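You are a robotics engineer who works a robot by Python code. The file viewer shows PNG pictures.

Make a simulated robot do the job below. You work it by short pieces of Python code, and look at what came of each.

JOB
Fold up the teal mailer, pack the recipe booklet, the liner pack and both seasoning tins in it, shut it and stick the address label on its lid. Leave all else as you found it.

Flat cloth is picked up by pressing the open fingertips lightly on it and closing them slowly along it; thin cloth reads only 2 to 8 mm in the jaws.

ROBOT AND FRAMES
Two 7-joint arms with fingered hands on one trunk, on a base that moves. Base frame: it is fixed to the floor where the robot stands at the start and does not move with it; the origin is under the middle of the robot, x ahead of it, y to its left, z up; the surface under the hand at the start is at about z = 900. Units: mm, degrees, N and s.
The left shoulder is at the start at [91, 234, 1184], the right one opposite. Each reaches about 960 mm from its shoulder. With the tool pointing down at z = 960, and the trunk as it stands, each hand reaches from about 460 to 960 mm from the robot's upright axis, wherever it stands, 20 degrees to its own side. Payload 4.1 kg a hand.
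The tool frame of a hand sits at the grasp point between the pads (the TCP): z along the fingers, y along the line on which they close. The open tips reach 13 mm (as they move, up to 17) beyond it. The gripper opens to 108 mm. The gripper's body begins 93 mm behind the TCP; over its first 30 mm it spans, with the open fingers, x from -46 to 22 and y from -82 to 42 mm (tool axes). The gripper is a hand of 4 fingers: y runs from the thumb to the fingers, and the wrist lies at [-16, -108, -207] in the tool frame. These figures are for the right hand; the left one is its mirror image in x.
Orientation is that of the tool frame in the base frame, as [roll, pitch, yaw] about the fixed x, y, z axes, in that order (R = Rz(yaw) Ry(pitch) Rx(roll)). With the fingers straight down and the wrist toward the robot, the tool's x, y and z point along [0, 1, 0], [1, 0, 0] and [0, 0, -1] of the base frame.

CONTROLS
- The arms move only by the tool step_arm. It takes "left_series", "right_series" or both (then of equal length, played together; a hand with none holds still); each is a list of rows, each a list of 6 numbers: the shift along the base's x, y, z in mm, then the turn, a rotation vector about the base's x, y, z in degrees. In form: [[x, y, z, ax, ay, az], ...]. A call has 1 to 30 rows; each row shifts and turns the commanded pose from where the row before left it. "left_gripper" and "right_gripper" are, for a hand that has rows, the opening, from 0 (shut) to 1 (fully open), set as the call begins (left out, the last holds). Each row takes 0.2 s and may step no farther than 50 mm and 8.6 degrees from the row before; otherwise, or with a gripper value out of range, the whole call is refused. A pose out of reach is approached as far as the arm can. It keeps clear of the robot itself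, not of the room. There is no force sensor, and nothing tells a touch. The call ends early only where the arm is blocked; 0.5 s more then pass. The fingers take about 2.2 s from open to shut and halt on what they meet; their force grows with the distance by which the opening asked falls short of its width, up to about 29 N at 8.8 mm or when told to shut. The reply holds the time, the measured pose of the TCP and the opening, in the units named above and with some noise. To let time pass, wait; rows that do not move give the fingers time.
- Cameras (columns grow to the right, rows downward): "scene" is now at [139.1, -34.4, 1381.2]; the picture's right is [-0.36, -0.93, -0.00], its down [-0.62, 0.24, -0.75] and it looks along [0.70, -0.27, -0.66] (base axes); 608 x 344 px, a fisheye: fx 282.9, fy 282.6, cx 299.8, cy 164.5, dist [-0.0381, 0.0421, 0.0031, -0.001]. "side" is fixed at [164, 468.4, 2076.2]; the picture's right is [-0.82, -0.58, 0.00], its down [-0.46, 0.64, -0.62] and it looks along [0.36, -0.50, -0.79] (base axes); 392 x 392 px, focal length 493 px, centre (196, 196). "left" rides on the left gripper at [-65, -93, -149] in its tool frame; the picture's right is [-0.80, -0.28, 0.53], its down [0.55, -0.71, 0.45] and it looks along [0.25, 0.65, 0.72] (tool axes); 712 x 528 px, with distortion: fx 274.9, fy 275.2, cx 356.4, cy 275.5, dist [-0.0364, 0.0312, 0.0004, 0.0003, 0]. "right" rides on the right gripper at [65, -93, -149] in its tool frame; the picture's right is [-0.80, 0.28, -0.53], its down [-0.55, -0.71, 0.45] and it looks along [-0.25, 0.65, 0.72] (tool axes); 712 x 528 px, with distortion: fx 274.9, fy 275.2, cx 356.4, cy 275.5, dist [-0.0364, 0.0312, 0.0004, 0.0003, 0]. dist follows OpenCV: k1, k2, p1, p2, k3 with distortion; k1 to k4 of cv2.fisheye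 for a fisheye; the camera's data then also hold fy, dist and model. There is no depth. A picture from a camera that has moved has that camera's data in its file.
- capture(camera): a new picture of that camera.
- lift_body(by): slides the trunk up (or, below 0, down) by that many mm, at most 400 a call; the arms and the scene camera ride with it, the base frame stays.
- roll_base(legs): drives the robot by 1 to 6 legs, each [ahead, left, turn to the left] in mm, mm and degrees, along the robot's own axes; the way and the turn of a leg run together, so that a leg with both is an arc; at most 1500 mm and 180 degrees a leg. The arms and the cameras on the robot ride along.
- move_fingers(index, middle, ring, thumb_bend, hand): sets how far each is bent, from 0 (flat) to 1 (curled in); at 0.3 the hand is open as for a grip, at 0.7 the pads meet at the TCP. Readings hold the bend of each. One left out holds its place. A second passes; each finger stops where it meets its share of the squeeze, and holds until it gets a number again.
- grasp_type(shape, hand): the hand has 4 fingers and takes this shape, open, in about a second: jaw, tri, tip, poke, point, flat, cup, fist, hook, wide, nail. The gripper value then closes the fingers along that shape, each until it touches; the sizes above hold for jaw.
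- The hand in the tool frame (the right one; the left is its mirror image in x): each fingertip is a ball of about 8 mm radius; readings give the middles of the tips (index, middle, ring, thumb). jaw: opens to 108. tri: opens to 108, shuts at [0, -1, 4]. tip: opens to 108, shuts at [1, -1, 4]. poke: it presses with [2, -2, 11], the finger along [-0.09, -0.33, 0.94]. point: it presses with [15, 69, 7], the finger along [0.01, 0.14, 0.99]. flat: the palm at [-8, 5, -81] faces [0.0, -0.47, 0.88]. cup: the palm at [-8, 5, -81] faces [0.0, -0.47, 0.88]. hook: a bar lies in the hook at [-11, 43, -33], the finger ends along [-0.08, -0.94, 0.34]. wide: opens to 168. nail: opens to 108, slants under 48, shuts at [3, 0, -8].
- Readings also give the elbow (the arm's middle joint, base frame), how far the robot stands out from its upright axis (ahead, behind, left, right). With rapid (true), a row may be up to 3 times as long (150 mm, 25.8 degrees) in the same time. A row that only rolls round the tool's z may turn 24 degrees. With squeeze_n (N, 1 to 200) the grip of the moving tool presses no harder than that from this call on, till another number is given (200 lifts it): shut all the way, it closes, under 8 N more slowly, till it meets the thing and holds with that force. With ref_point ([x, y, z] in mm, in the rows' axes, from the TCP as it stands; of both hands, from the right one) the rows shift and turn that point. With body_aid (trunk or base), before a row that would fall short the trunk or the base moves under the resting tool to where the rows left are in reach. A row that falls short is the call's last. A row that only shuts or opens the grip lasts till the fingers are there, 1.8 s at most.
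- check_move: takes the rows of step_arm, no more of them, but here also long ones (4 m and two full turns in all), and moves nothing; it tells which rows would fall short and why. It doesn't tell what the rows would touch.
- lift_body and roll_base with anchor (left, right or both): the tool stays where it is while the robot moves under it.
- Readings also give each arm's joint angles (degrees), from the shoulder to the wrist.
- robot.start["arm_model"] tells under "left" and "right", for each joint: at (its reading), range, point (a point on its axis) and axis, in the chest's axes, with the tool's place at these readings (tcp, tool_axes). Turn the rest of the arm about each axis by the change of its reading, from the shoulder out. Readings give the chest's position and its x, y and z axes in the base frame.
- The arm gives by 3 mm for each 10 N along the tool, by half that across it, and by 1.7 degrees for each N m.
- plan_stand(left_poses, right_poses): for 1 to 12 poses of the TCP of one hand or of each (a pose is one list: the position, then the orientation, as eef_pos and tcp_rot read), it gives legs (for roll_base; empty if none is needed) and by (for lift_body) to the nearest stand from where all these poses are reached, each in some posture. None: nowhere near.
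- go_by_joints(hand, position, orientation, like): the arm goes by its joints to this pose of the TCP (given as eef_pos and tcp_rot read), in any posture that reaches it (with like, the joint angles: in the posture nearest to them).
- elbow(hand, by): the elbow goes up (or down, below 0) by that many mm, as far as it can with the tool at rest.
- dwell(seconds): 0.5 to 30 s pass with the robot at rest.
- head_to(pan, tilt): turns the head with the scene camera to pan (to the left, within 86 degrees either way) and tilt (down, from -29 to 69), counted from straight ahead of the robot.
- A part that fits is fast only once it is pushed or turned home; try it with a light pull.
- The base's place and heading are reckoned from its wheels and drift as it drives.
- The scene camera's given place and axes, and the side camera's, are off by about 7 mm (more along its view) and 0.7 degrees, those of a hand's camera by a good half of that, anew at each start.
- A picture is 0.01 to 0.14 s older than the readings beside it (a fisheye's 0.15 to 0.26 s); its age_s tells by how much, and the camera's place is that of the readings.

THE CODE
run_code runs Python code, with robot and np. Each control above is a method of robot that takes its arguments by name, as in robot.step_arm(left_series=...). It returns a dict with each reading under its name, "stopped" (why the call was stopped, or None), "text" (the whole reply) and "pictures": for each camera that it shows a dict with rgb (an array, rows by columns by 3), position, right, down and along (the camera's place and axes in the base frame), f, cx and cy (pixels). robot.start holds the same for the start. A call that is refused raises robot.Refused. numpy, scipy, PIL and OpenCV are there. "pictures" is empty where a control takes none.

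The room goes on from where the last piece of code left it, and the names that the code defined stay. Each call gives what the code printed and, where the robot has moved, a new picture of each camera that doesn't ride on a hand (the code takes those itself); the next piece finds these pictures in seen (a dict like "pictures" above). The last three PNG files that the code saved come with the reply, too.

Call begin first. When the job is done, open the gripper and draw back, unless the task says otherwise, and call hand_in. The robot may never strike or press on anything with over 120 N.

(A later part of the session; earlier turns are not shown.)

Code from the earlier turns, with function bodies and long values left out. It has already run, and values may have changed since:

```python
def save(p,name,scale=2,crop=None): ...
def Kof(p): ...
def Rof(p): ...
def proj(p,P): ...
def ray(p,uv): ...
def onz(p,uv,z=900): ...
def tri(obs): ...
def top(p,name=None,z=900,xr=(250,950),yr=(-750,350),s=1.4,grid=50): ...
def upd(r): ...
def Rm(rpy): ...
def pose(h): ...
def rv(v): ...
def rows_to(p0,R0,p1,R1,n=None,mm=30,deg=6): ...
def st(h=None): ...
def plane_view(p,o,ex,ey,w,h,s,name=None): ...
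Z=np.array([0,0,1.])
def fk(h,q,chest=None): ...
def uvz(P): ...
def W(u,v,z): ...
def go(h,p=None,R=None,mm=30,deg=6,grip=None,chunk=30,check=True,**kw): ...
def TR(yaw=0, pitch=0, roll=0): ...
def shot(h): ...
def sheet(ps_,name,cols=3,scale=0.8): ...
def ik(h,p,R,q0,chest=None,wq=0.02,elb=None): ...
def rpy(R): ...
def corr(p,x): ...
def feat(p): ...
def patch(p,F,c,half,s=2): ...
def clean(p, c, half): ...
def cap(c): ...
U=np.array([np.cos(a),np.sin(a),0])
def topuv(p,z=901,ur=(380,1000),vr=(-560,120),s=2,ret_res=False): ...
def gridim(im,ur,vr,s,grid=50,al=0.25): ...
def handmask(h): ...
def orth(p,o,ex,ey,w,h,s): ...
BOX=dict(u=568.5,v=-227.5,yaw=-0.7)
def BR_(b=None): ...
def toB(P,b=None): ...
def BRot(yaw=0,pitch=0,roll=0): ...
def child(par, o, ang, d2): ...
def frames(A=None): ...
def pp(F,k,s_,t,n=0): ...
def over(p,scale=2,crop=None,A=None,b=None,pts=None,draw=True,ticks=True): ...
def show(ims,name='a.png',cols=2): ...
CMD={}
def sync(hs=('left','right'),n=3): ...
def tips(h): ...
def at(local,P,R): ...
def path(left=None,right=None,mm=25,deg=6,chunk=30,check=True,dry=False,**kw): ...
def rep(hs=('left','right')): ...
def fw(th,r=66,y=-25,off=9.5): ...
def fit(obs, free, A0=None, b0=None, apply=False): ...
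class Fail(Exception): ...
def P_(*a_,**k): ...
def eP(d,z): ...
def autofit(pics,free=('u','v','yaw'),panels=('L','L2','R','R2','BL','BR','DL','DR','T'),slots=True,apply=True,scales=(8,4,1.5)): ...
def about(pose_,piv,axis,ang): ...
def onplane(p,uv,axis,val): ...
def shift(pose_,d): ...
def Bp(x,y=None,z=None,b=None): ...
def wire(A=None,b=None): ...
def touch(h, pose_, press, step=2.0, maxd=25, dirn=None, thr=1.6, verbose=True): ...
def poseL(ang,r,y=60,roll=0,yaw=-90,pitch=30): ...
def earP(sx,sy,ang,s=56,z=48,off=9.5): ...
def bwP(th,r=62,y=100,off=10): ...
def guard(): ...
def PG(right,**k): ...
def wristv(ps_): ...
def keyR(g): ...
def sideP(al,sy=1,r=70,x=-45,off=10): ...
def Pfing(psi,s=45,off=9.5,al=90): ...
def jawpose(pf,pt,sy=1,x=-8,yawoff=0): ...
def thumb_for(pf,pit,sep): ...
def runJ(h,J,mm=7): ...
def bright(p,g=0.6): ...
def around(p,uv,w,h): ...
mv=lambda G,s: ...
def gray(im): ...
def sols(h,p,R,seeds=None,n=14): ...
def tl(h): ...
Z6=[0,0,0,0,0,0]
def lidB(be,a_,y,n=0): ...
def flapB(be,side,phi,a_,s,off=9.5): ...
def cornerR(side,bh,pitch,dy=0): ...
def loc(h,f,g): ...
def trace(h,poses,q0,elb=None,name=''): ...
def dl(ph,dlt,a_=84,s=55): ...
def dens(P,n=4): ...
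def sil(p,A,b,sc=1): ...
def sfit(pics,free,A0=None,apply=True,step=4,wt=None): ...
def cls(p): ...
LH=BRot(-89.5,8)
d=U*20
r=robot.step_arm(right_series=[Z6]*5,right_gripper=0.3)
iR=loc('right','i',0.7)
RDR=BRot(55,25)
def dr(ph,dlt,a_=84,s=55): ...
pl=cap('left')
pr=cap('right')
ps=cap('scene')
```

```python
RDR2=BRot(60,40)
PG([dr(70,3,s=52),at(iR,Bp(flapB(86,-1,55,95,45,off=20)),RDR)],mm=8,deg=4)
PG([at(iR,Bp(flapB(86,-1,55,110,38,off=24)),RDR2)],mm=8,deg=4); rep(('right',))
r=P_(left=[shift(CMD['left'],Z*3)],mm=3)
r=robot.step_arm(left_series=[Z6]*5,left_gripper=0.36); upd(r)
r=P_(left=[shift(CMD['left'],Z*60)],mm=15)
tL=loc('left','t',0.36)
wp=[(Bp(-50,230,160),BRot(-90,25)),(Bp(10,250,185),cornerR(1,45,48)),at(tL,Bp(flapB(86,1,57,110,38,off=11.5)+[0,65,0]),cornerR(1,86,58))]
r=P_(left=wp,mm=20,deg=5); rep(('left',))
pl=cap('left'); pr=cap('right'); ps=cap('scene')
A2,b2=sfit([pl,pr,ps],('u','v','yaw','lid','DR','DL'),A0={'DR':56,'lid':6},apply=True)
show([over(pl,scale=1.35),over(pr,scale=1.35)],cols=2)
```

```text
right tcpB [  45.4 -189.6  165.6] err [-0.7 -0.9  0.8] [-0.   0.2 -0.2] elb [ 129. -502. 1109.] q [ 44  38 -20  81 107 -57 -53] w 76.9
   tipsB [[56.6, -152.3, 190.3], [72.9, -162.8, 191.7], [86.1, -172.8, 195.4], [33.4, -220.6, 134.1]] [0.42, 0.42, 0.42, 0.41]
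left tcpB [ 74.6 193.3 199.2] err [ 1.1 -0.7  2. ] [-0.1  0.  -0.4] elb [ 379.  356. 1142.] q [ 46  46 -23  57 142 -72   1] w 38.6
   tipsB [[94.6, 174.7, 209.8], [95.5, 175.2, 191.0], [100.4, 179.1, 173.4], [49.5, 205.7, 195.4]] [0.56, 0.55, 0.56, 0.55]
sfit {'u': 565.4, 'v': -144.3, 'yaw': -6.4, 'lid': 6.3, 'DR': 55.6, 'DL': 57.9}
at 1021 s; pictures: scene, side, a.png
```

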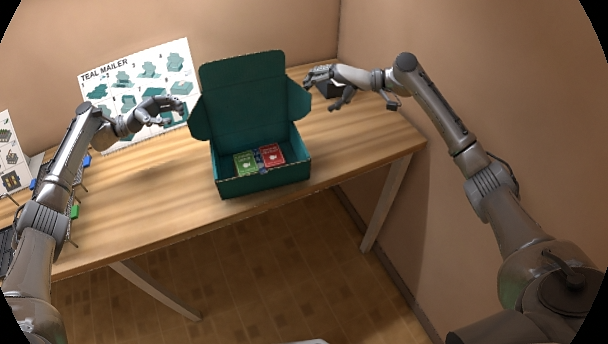

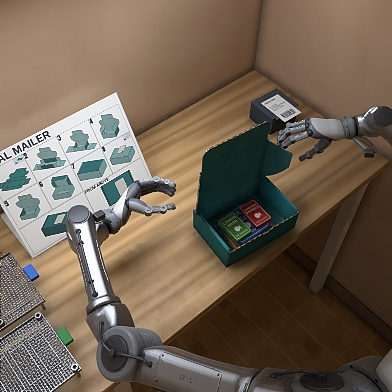

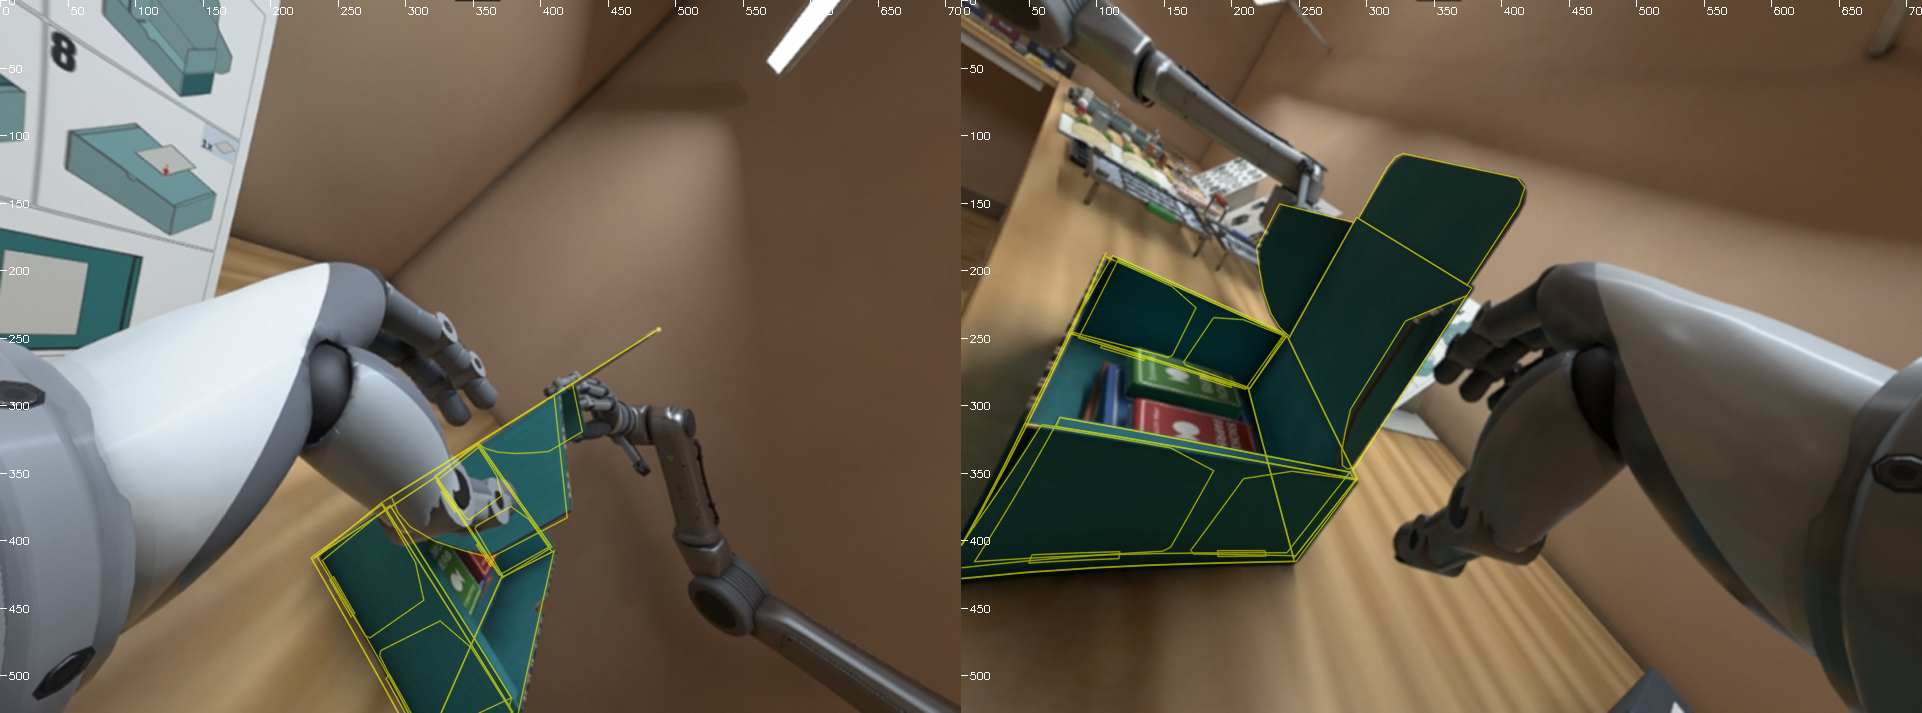

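```python
RDR2=BRot(60,40)
def both(be,phl,phr=None,a_=110,s=38,ol=11.5,orr=10.5,bh=None,pitch=58):
    phr=phl if phr is None else phr
    return at(tL,Bp(flapB(be,1,phl,a_,s,off=ol)),cornerR(1,be if bh is None else bh,pitch)), at(iR,Bp(flapB(be,-1,phr,a_,s,off=orr)),RDR2)
def run2(L,**k):
    guard(); return P_(left=[x[0] for x in L],right=[x[1] for x in L],**k)
r=P_(left=[both(86,57,ol=24)[0]],mm=12)
run2([both(86,57),both(84,70),both(82,80),both(80,90)],mm=4,deg=3); rep()
pl=cap('left'); pr=cap('right'); ps=cap('scene')
A2,b2=sfit([pl,pr,ps],('u','v','yaw','lid','DR','DL'),A0={'DR':88,'DL':88,'lid':12},apply=False)
show([over(pl,scale=1.35,A=A2,b=b2),over(pr,scale=1.35,A=A2,b=b2),over(ps,scale=3.5,crop=(150,30,400,230),A=A2,b=b2),over(ps,scale=3.5,crop=(150,30,400,230),draw=False)],cols=2)
```

```text
left tcpB [ 48.9 108.5 194.8] err [-0.4 -1.6  1.4] [ 0.2  0.1 -0.2] elb [ 369.  348. 1114.] q [ 42  43 -24  71 138 -59   1] w 39.1
   tipsB [[67.9, 89.9, 207.3], [70.6, 90.5, 188.7], [77.2, 94.4, 171.6], [24.3, 120.8, 188.5]] [0.56, 0.55, 0.56, 0.55]
right tcpB [  13.5 -159.5  159.5] err [-1.1 -1.8  1.5] [-0.   0.5 -0.2] elb [ 104. -507. 1090.] q [ 40  39 -22  92 103 -52 -46] w 78.3
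   tipsB [[24.9, -122.2, 184.1], [41.1, -132.7, 185.4], [54.4, -142.8, 189.1], [1.3, -190.6, 128.1]] [0.42, 0.42, 0.42, 0.41]
sfit {'u': 561.7, 'v': -143.5, 'yaw': -6.0, 'lid': 13.9, 'DR': 91.1, 'DL': 89.7}
at 1026 s; pictures: scene, side, a.png
```

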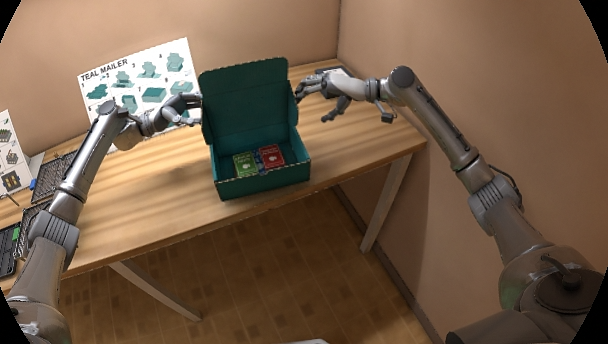

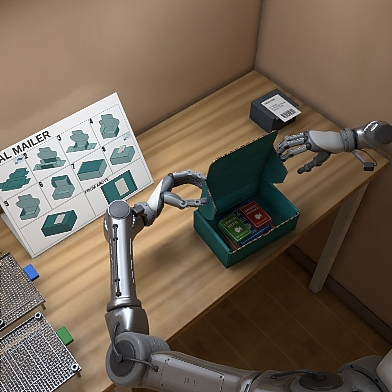

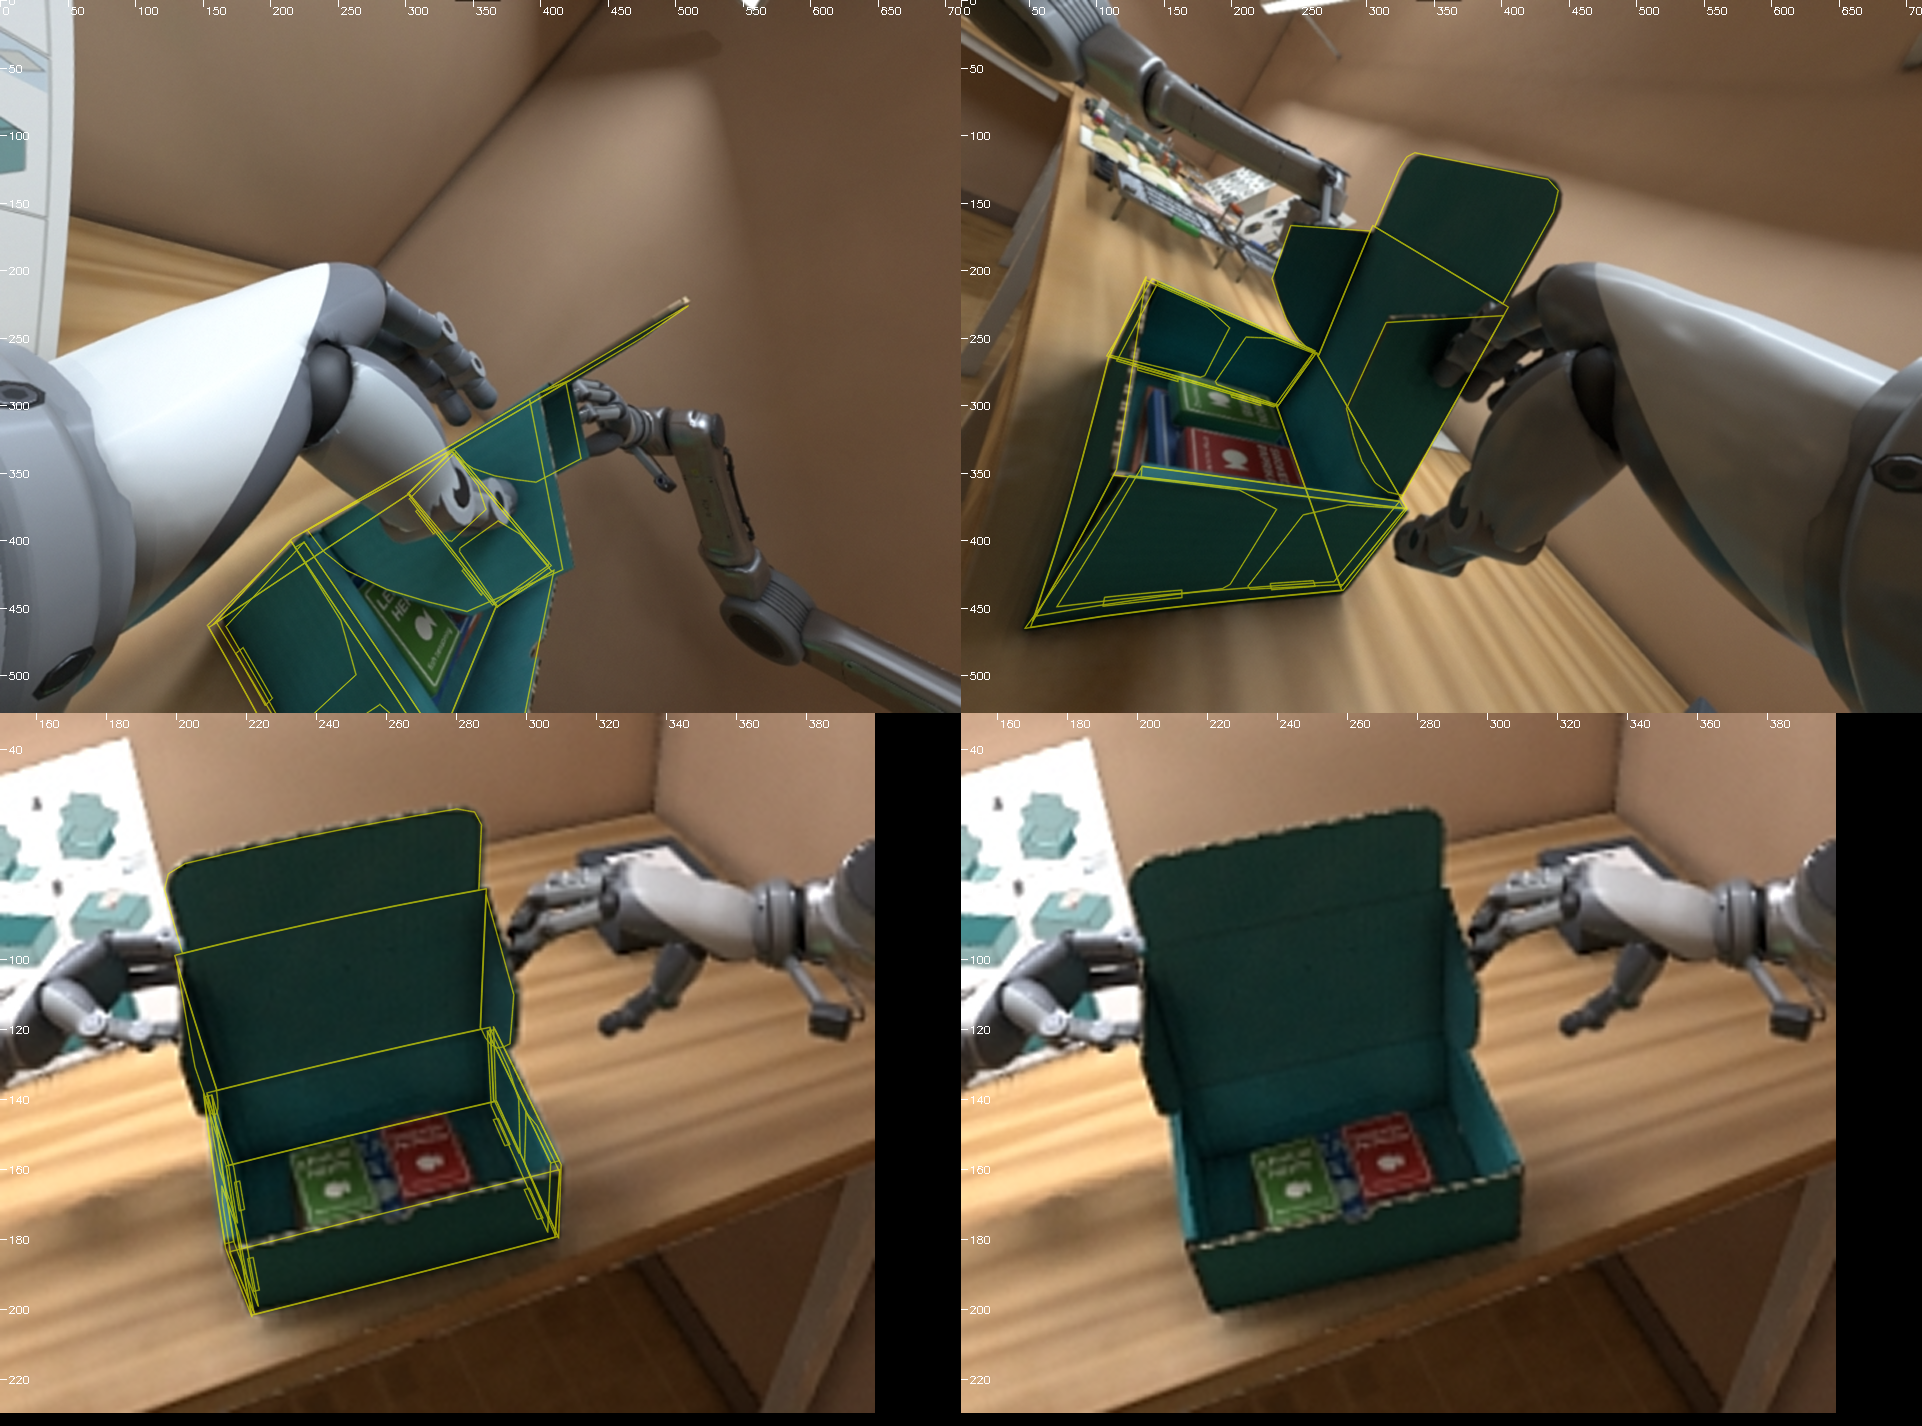

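```python
BOX['u']=562.5
run2([both(77,92,ol=9.5,orr=8),both(70,92,ol=9.5,orr=8)],mm=4,deg=3); rep()
pl=cap('left'); pr=cap('right'); ps=cap('scene')
A2,b2=sfit([pl,pr,ps],('u','v','yaw','lid','DR','DL'),A0={'DR':90,'DL':90,'lid':22,'B':89},apply=False)
show([over(pl,scale=1.35,A=A2,b=b2),over(pr,scale=1.35,A=A2,b=b2),over(ps,scale=5,crop=(170,50,350,210),A=A2,b=b2),over(ps,scale=5,crop=(170,50,350,210),draw=False)],cols=2)
```

```text
left tcpB [ 31.6 107.2 187.5] err [1.2 0.4 1.6] [ 0.1 -0.1 -0.1] elb [ 357.  360. 1098.] q [ 38  43 -22  78 136 -56  -7] w 39.6
   tipsB [[48.0, 88.6, 203.2], [54.0, 89.2, 185.4], [63.6, 93.1, 169.8], [10.3, 118.8, 177.1]] [0.56, 0.55, 0.56, 0.55]
right tcpB [  -4.1 -155.   147. ] err [-1.6 -1.2  0.4] [ 0.1  0.3 -0. ] elb [  83. -509. 1080.] q [ 37  40 -22  96 102 -51 -46] w 77.8
   tipsB [[7.1, -117.4, 173.0], [23.4, -128.2, 173.0], [36.6, -138.3, 176.7], [-16.2, -186.0, 115.5]] [0.42, 0.42, 0.42, 0.41]
sfit {'u': 560.5, 'v': -144.0, 'yaw': -6.2, 'lid': 20.7, 'DR': 96.0, 'DL': 97.0}
at 1028 s; pictures: scene, side, a.png
```

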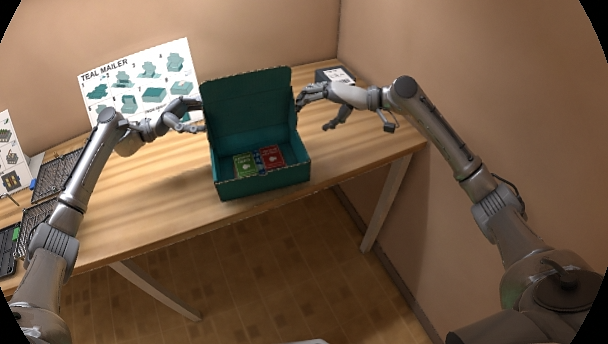

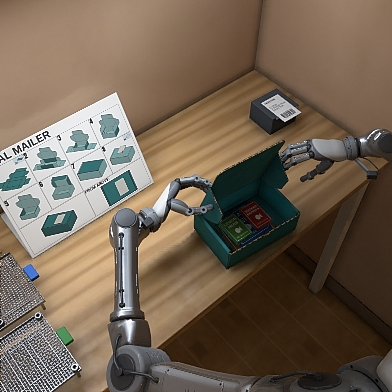

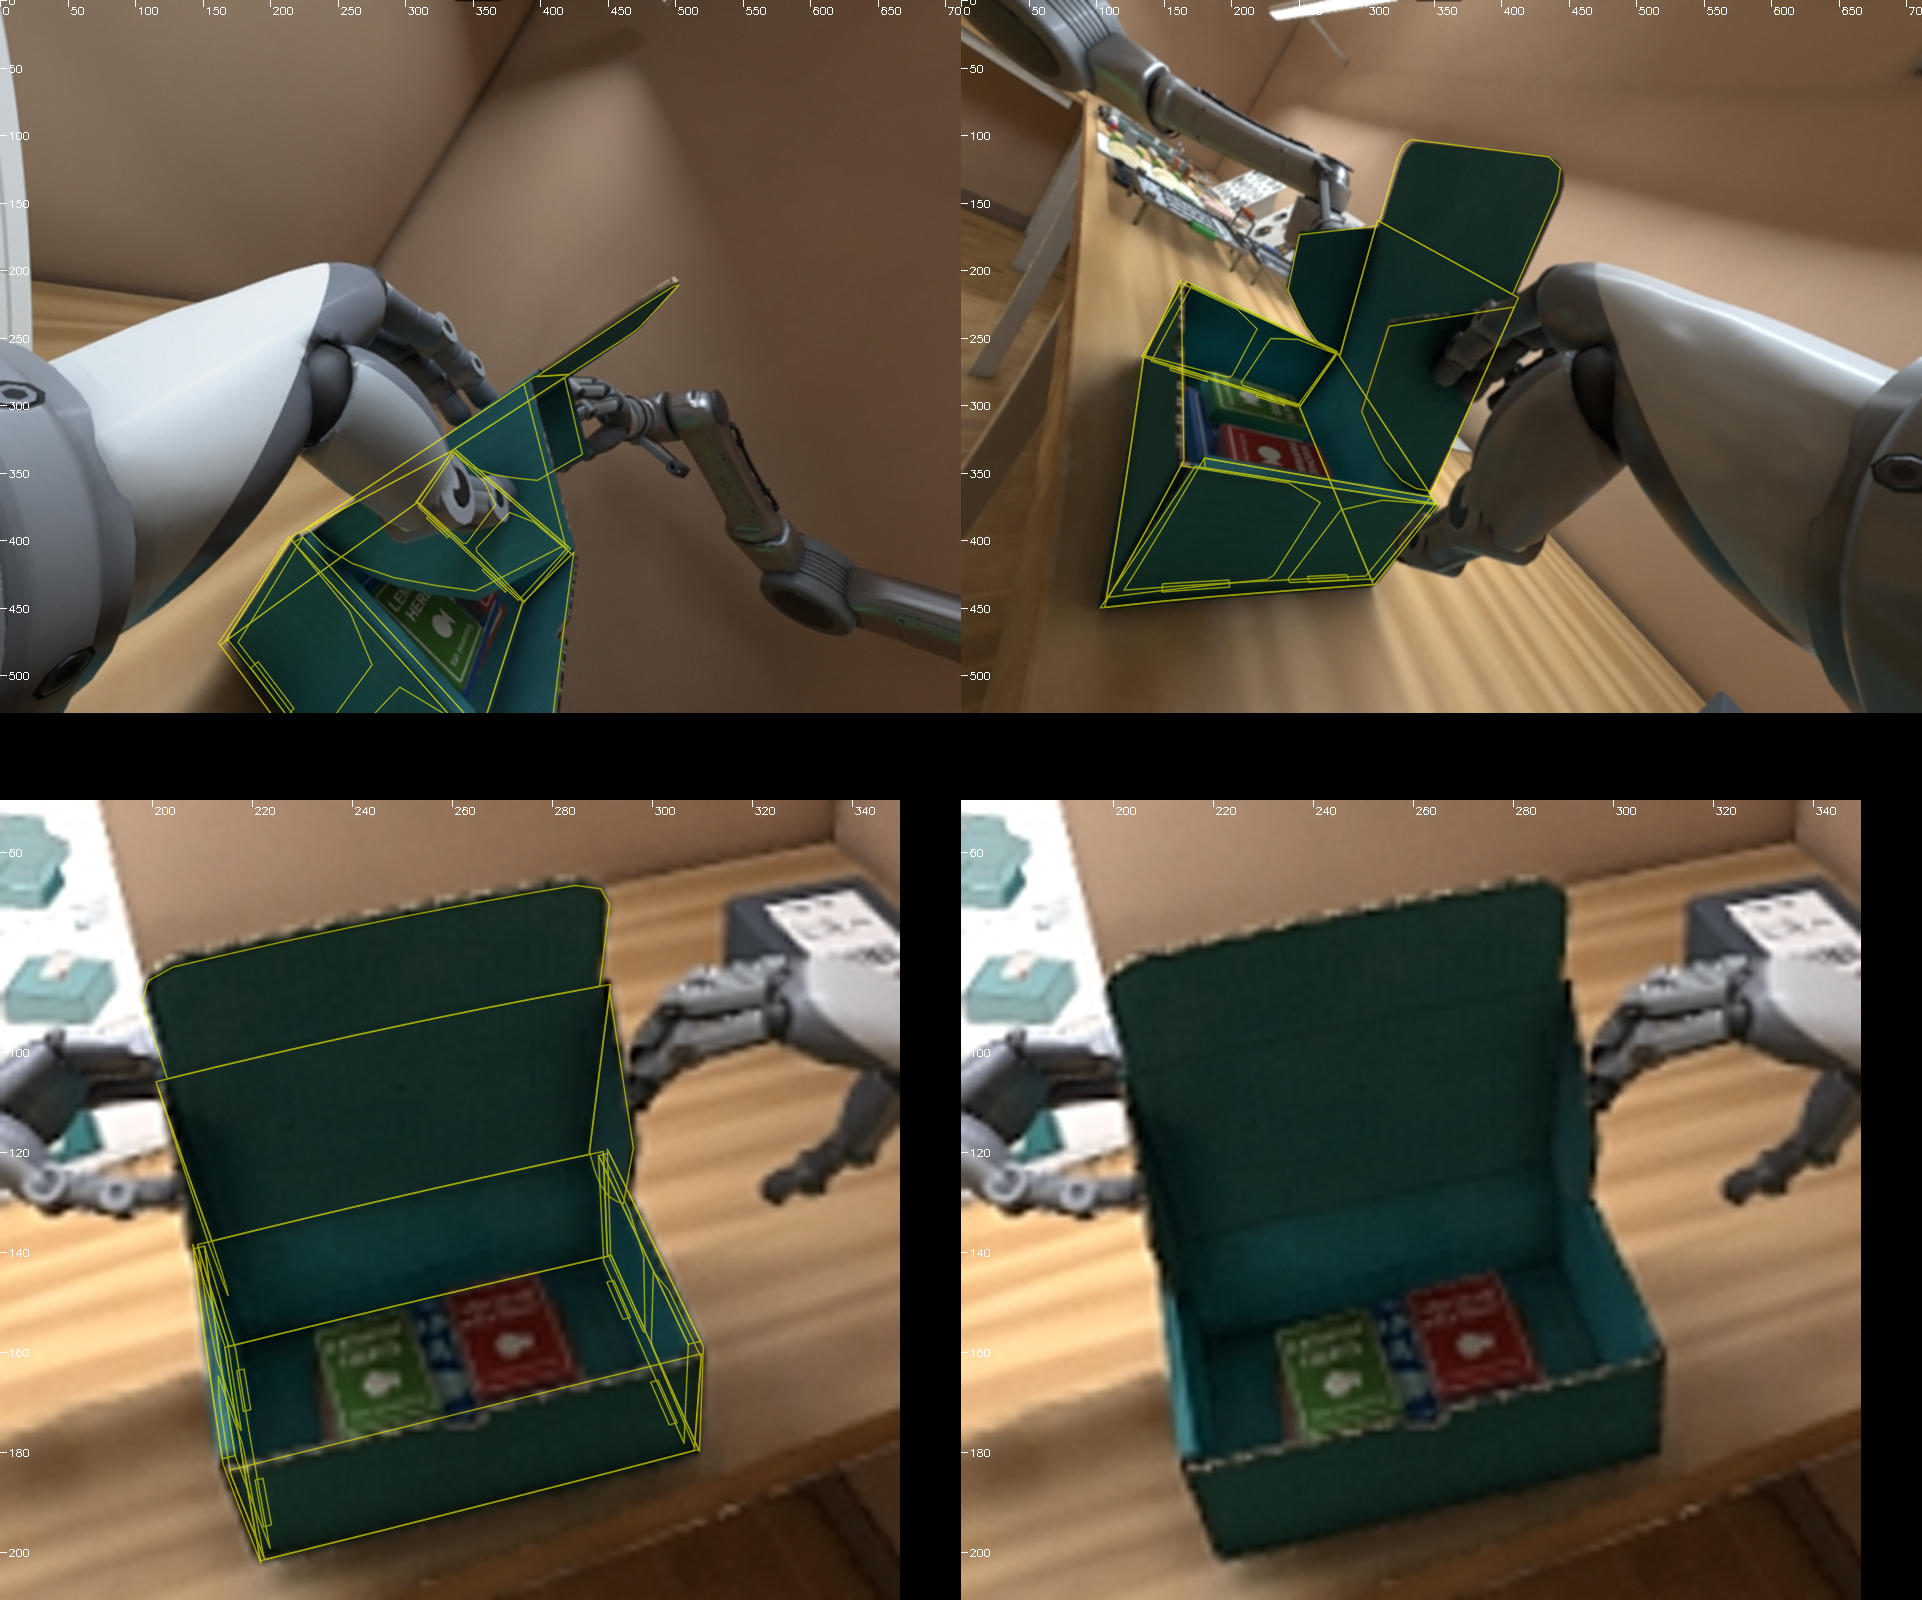

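```python
BOX['u']=561
run2([both(61,92,ol=9.5,orr=8),both(52,92,ol=9.5,orr=8)],mm=4,deg=3); rep()
pl=cap('left'); pr=cap('right'); ps=cap('scene')
A2,b2=sfit([pl,pr,ps],('u','v','yaw','lid','DR','DL'),A0={'DR':93,'DL':93,'lid':38,'B':89},apply=False)
show([over(pl,scale=1.35,A=A2,b=b2),over(pr,scale=1.35,A=A2,b=b2),over(bright(pl),scale=3,crop=(120,260,440,528),draw=False),over(bright(pr),scale=3,crop=(100,180,420,448),draw=False)],cols=2)
```

```text
left tcpB [  1.6 104.4 168.7] err [ 0.7 -2.4  4. ] [-0.  -0.1 -0.1] elb [ 331.  371. 1073.] q [ 33  42 -18  85 134 -56 -23] w 36.2
   tipsB [[11.6, 87.3, 188.3], [23.3, 86.6, 173.8], [33.0, 92.7, 159.5], [-15.4, 116.0, 152.2]] [0.56, 0.57, 0.6, 0.56]
right tcpB [ -28.3 -155.4  119.9] err [-1.5 -1.5  0.5] [0.  0.4 0.2] elb [  56. -513. 1065.] q [ 32  41 -22  99 103 -49 -48] w 76.8
   tipsB [[-16.8, -119.1, 145.8], [-0.9, -128.4, 145.9], [12.4, -138.4, 149.5], [-40.3, -186.5, 88.5]] [0.42, 0.42, 0.42, 0.41]
sfit {'u': 557.8, 'v': -144.2, 'yaw': -6.2, 'lid': 37.3, 'DR': 97.2, 'DL': 93.9}
at 1030 s; pictures: scene, side, a.png
```

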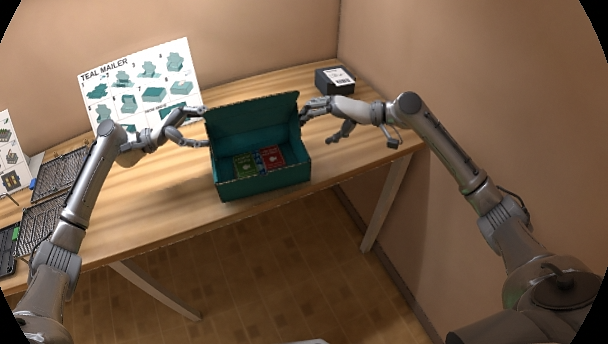

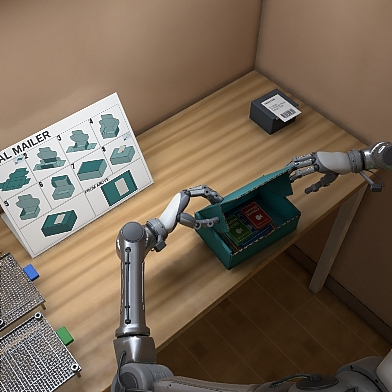

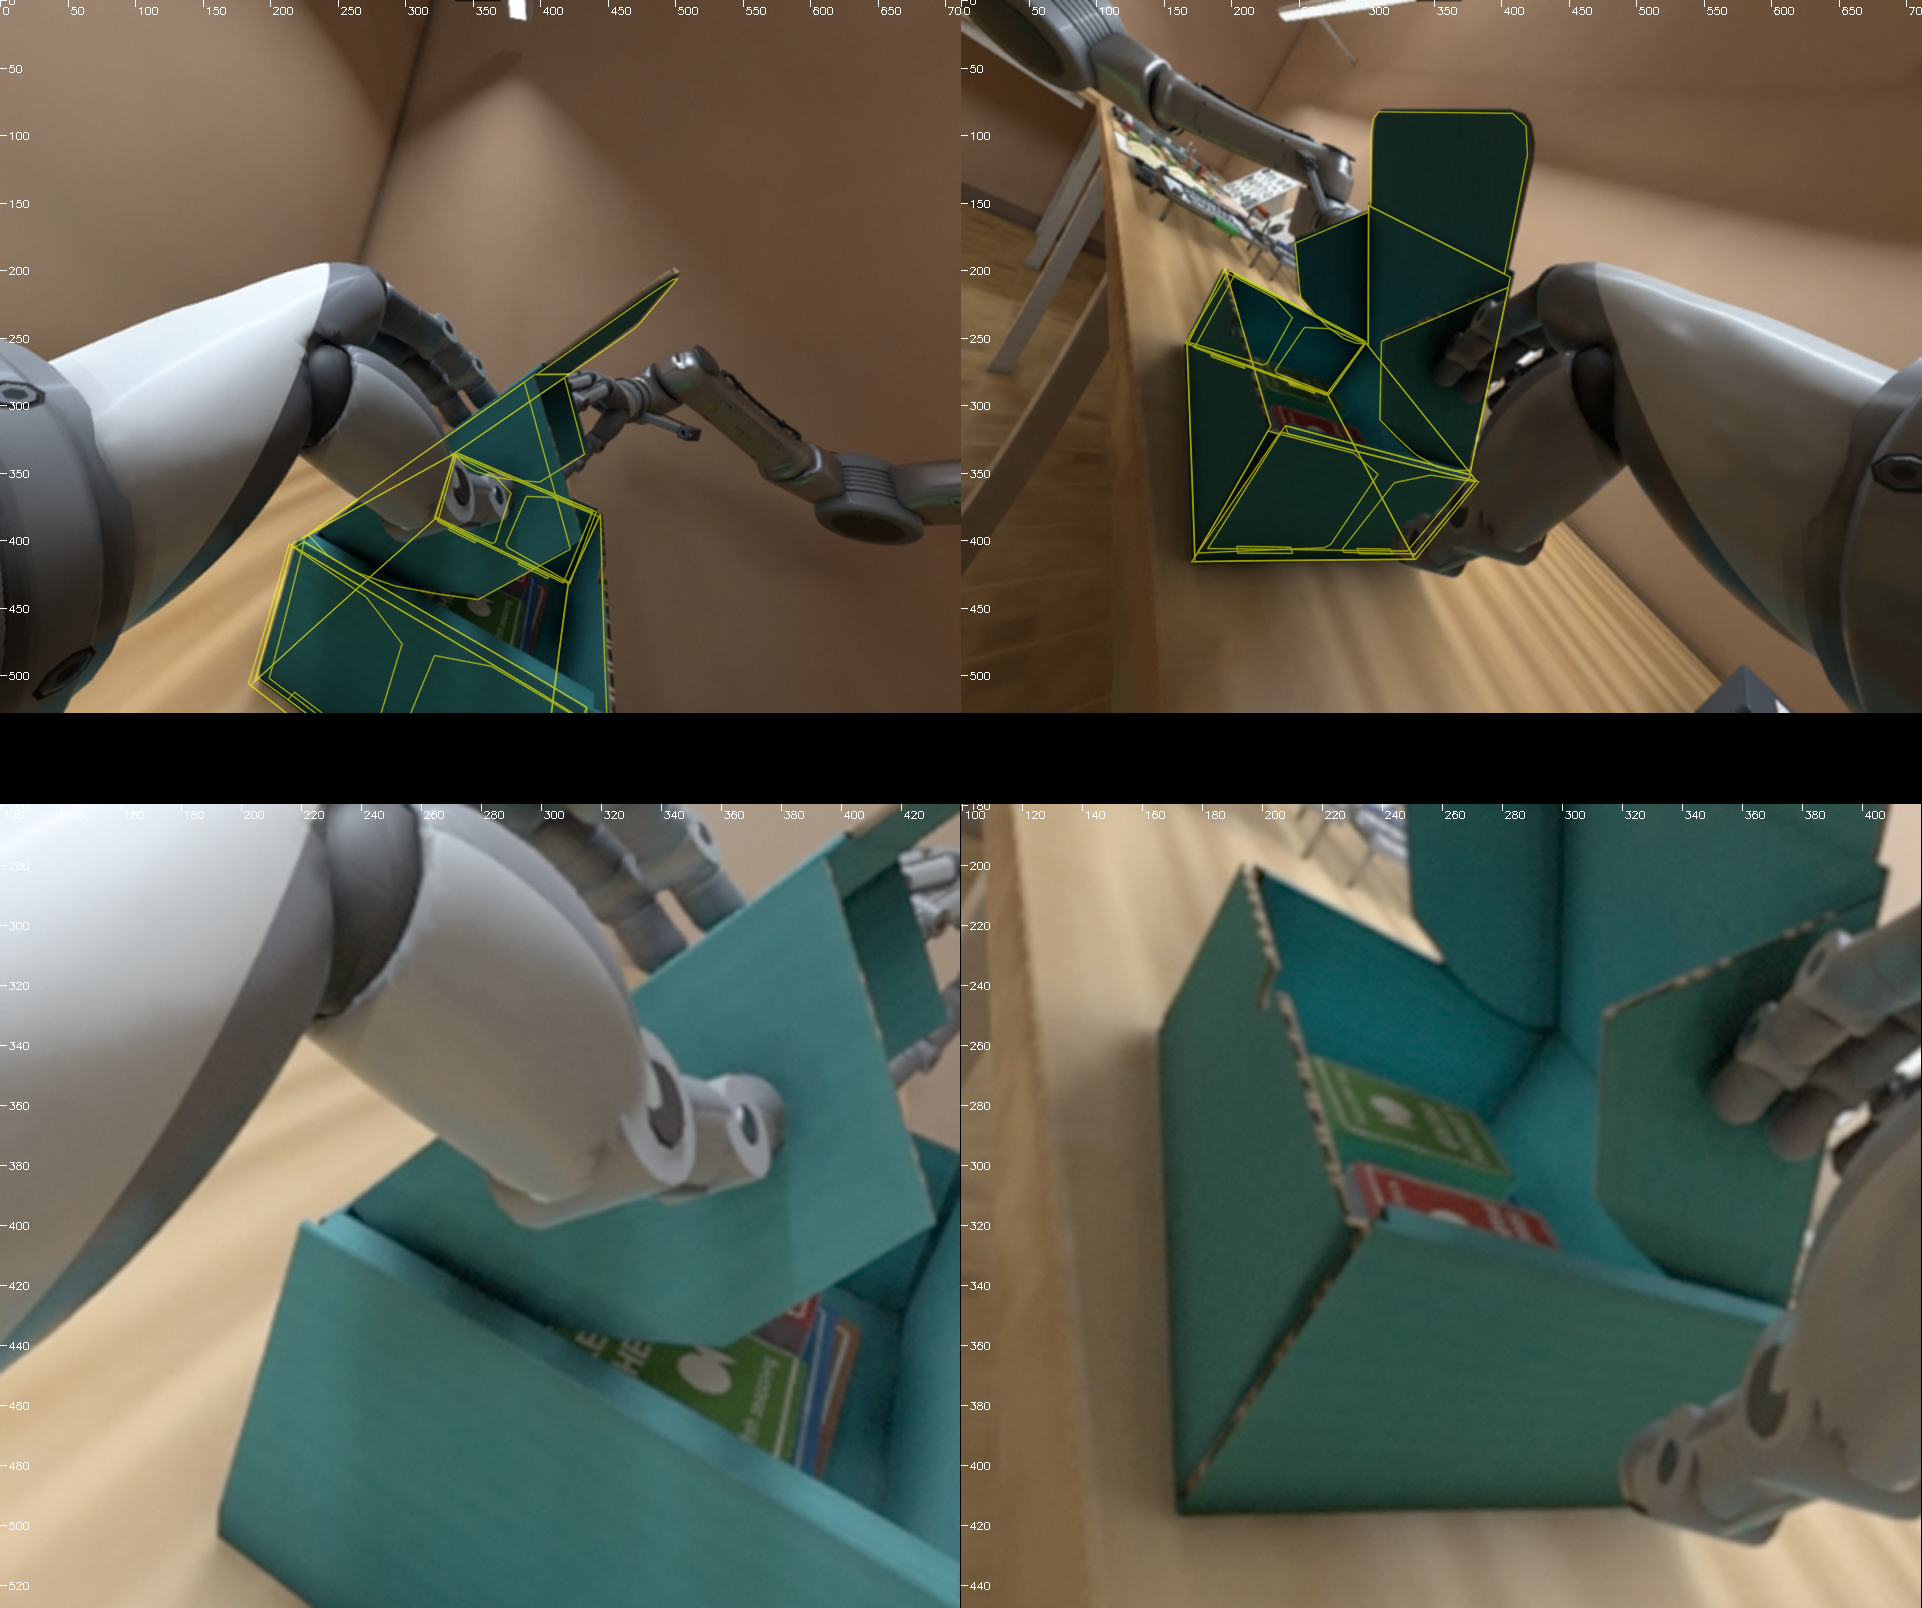

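```python
BOX['u']=558.5
run2([both(42,91,ol=10,orr=8.5),both(33,90,ol=10.5,orr=9,s=35)],mm=4,deg=3); rep()
pl=cap('left'); pr=cap('right'); ps=cap('scene')
A2,b2=sfit([pl,pr,ps],('u','v','yaw','lid'),A0={'DR':91,'DL':91,'lid':56,'B':89},apply=True)
show([over(pl,scale=1.35),over(pr,scale=1.35),over(bright(pl),scale=3,crop=(120,260,440,528),draw=False),over(bright(pr),scale=3,crop=(150,160,470,428),draw=False)],cols=2)
```

```text
left tcpB [-19.1 108.5 139.3] err [ 0.5 -0.6  2.8] [ 0.3  0.  -0. ] elb [ 305.  374. 1045.] q [ 28  40 -15  89 131 -58 -42] w 36.5
   tipsB [[-15.3, 90.4, 160.9], [-0.1, 90.7, 151.1], [13.9, 95.8, 140.4], [-31.3, 120.1, 118.2]] [0.56, 0.56, 0.59, 0.57]
right tcpB [ -41.2 -156.    87.2] err [-1.   0.2  0.4] [0.  0.4 0.1] elb [  39. -508. 1045.] q [ 29  40 -22  99 103 -49 -51] w 75.6
   tipsB [[-29.6, -119.7, 113.1], [-13.7, -129.1, 113.2], [-0.5, -139.1, 116.8], [-53.3, -187.0, 55.8]] [0.42, 0.42, 0.42, 0.41]
sfit {'u': 556.1, 'v': -146.2, 'yaw': -5.7, 'lid': 56.2}
at 1034 s; pictures: scene, side, a.png
```

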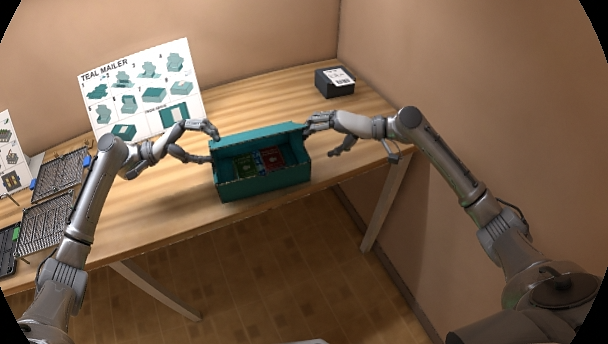

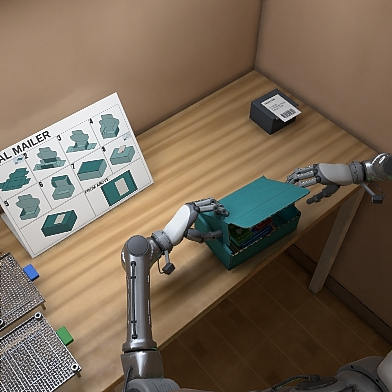

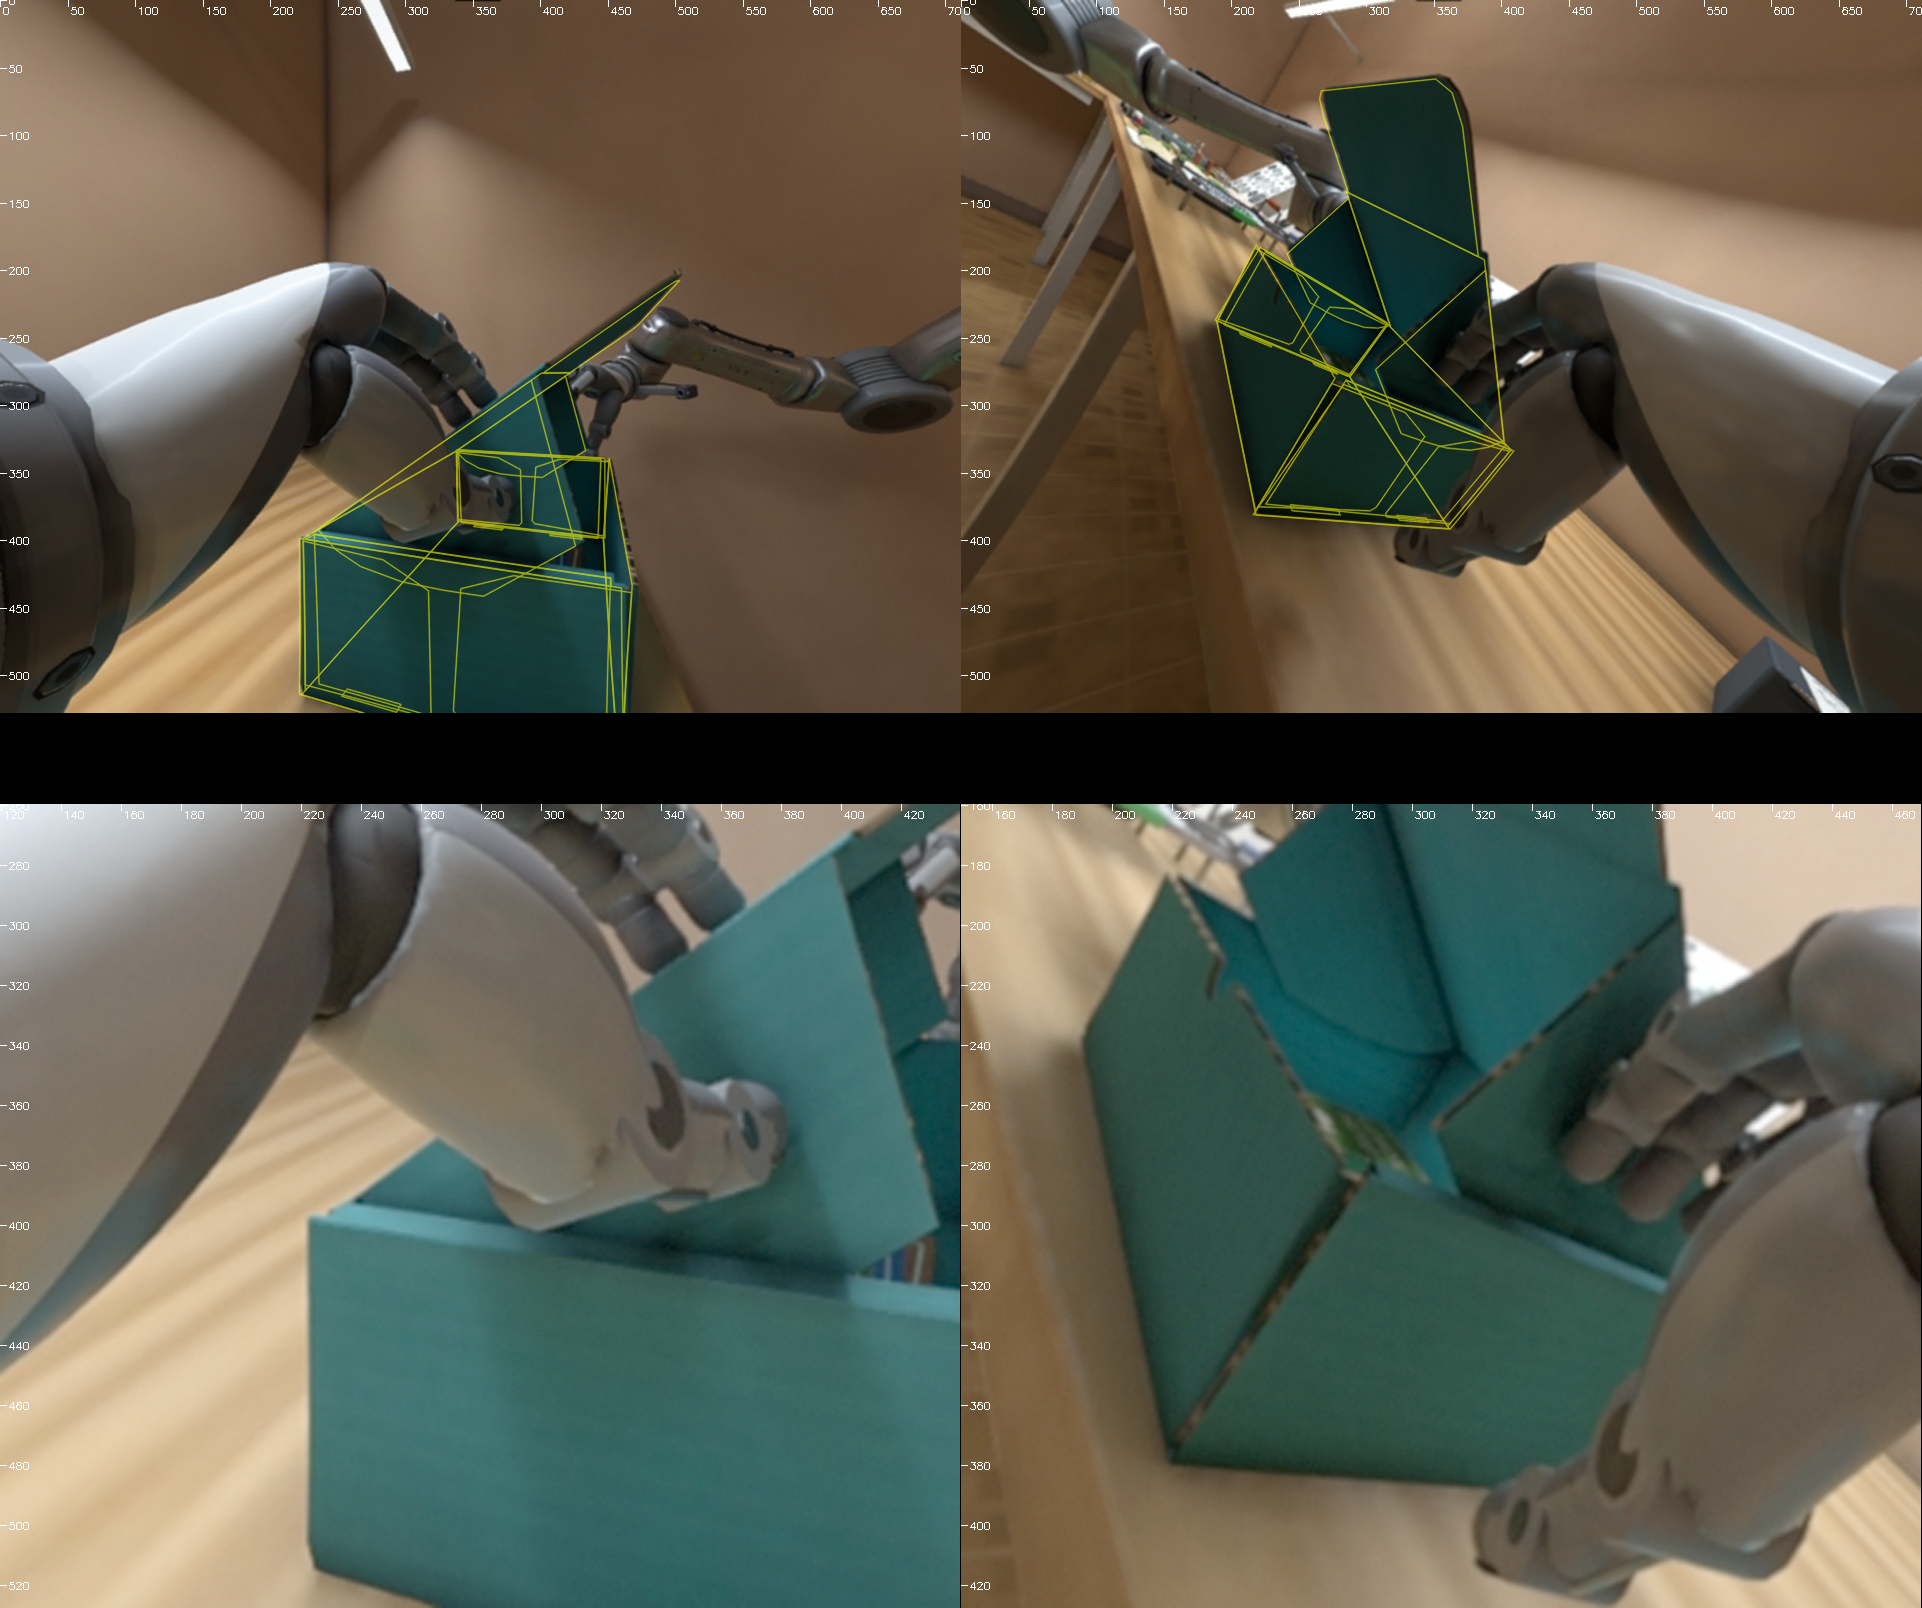

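```python
PG([shift(CMD['right'],-BR_()[:,1]*35+Z*5)],mm=8)
mL=loc('left','m',0.36)
print('middle now',toB(CMD['left'][0]+CMD['left'][1]@mL), lidB(34,104,90,10))
HX=81.5
def lp(be,pitch,a_=104,y=90,n=10): return at(mL,Bp(lidB(be,a_,y,n)),cornerR(1,be,pitch))
r=P_(left=[lp(34,42),lp(33,28)],mm=5,deg=3); rep(('left',))
pl0=cap('left')
r=P_(left=[lp(24,26),lp(15,24),lp(6,22,n=11)],mm=5,deg=3); rep(('left',))
pl=cap('left'); pr=cap('right'); ps=cap('scene')
A2,b2=sfit([pl,pr,ps],('u','v','yaw','lid'),A0={'lid':84},apply=True)
show([over(pl,scale=1.35),over(pr,scale=1.35)],cols=2)
```

```text
middle now [  3.40699903  93.49290552 148.56605048] [  1.87202149  90.         148.94643769]
left tcpB [-15.6 113.8 146.7] err [-1.9 -2.1  1.5] [-0.2 -0.1  0.2] elb [ 375.  359. 1134.] q [ 45  46 -29  85 122 -72 -30] w 39.0
   tipsB [[-17.4, 88.0, 159.4], [-0.5, 87.2, 149.2], [14.4, 90.2, 142.9], [-22.1, 137.0, 132.7]] [0.56, 0.55, 0.56, 0.56]
left tcpB [-31.6 114.4 100. ] err [-0.2 -2.4  1.1] [-0.2 -0.2 -0.2] elb [ 349.  396. 1119.] q [ 38  50 -32 103 103 -59 -38] w 38.4
   tipsB [[-39.4, 87.7, 107.7], [-21.3, 87.2, 105.7], [-3.6, 89.4, 107.6], [-30.7, 139.1, 87.1]] [0.56, 0.56, 0.56, 0.56]
sfit {'u': 555.1, 'v': -144.1, 'yaw': -5.3, 'lid': 83.9}
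at 1041 s; pictures: scene, side, a.png
```

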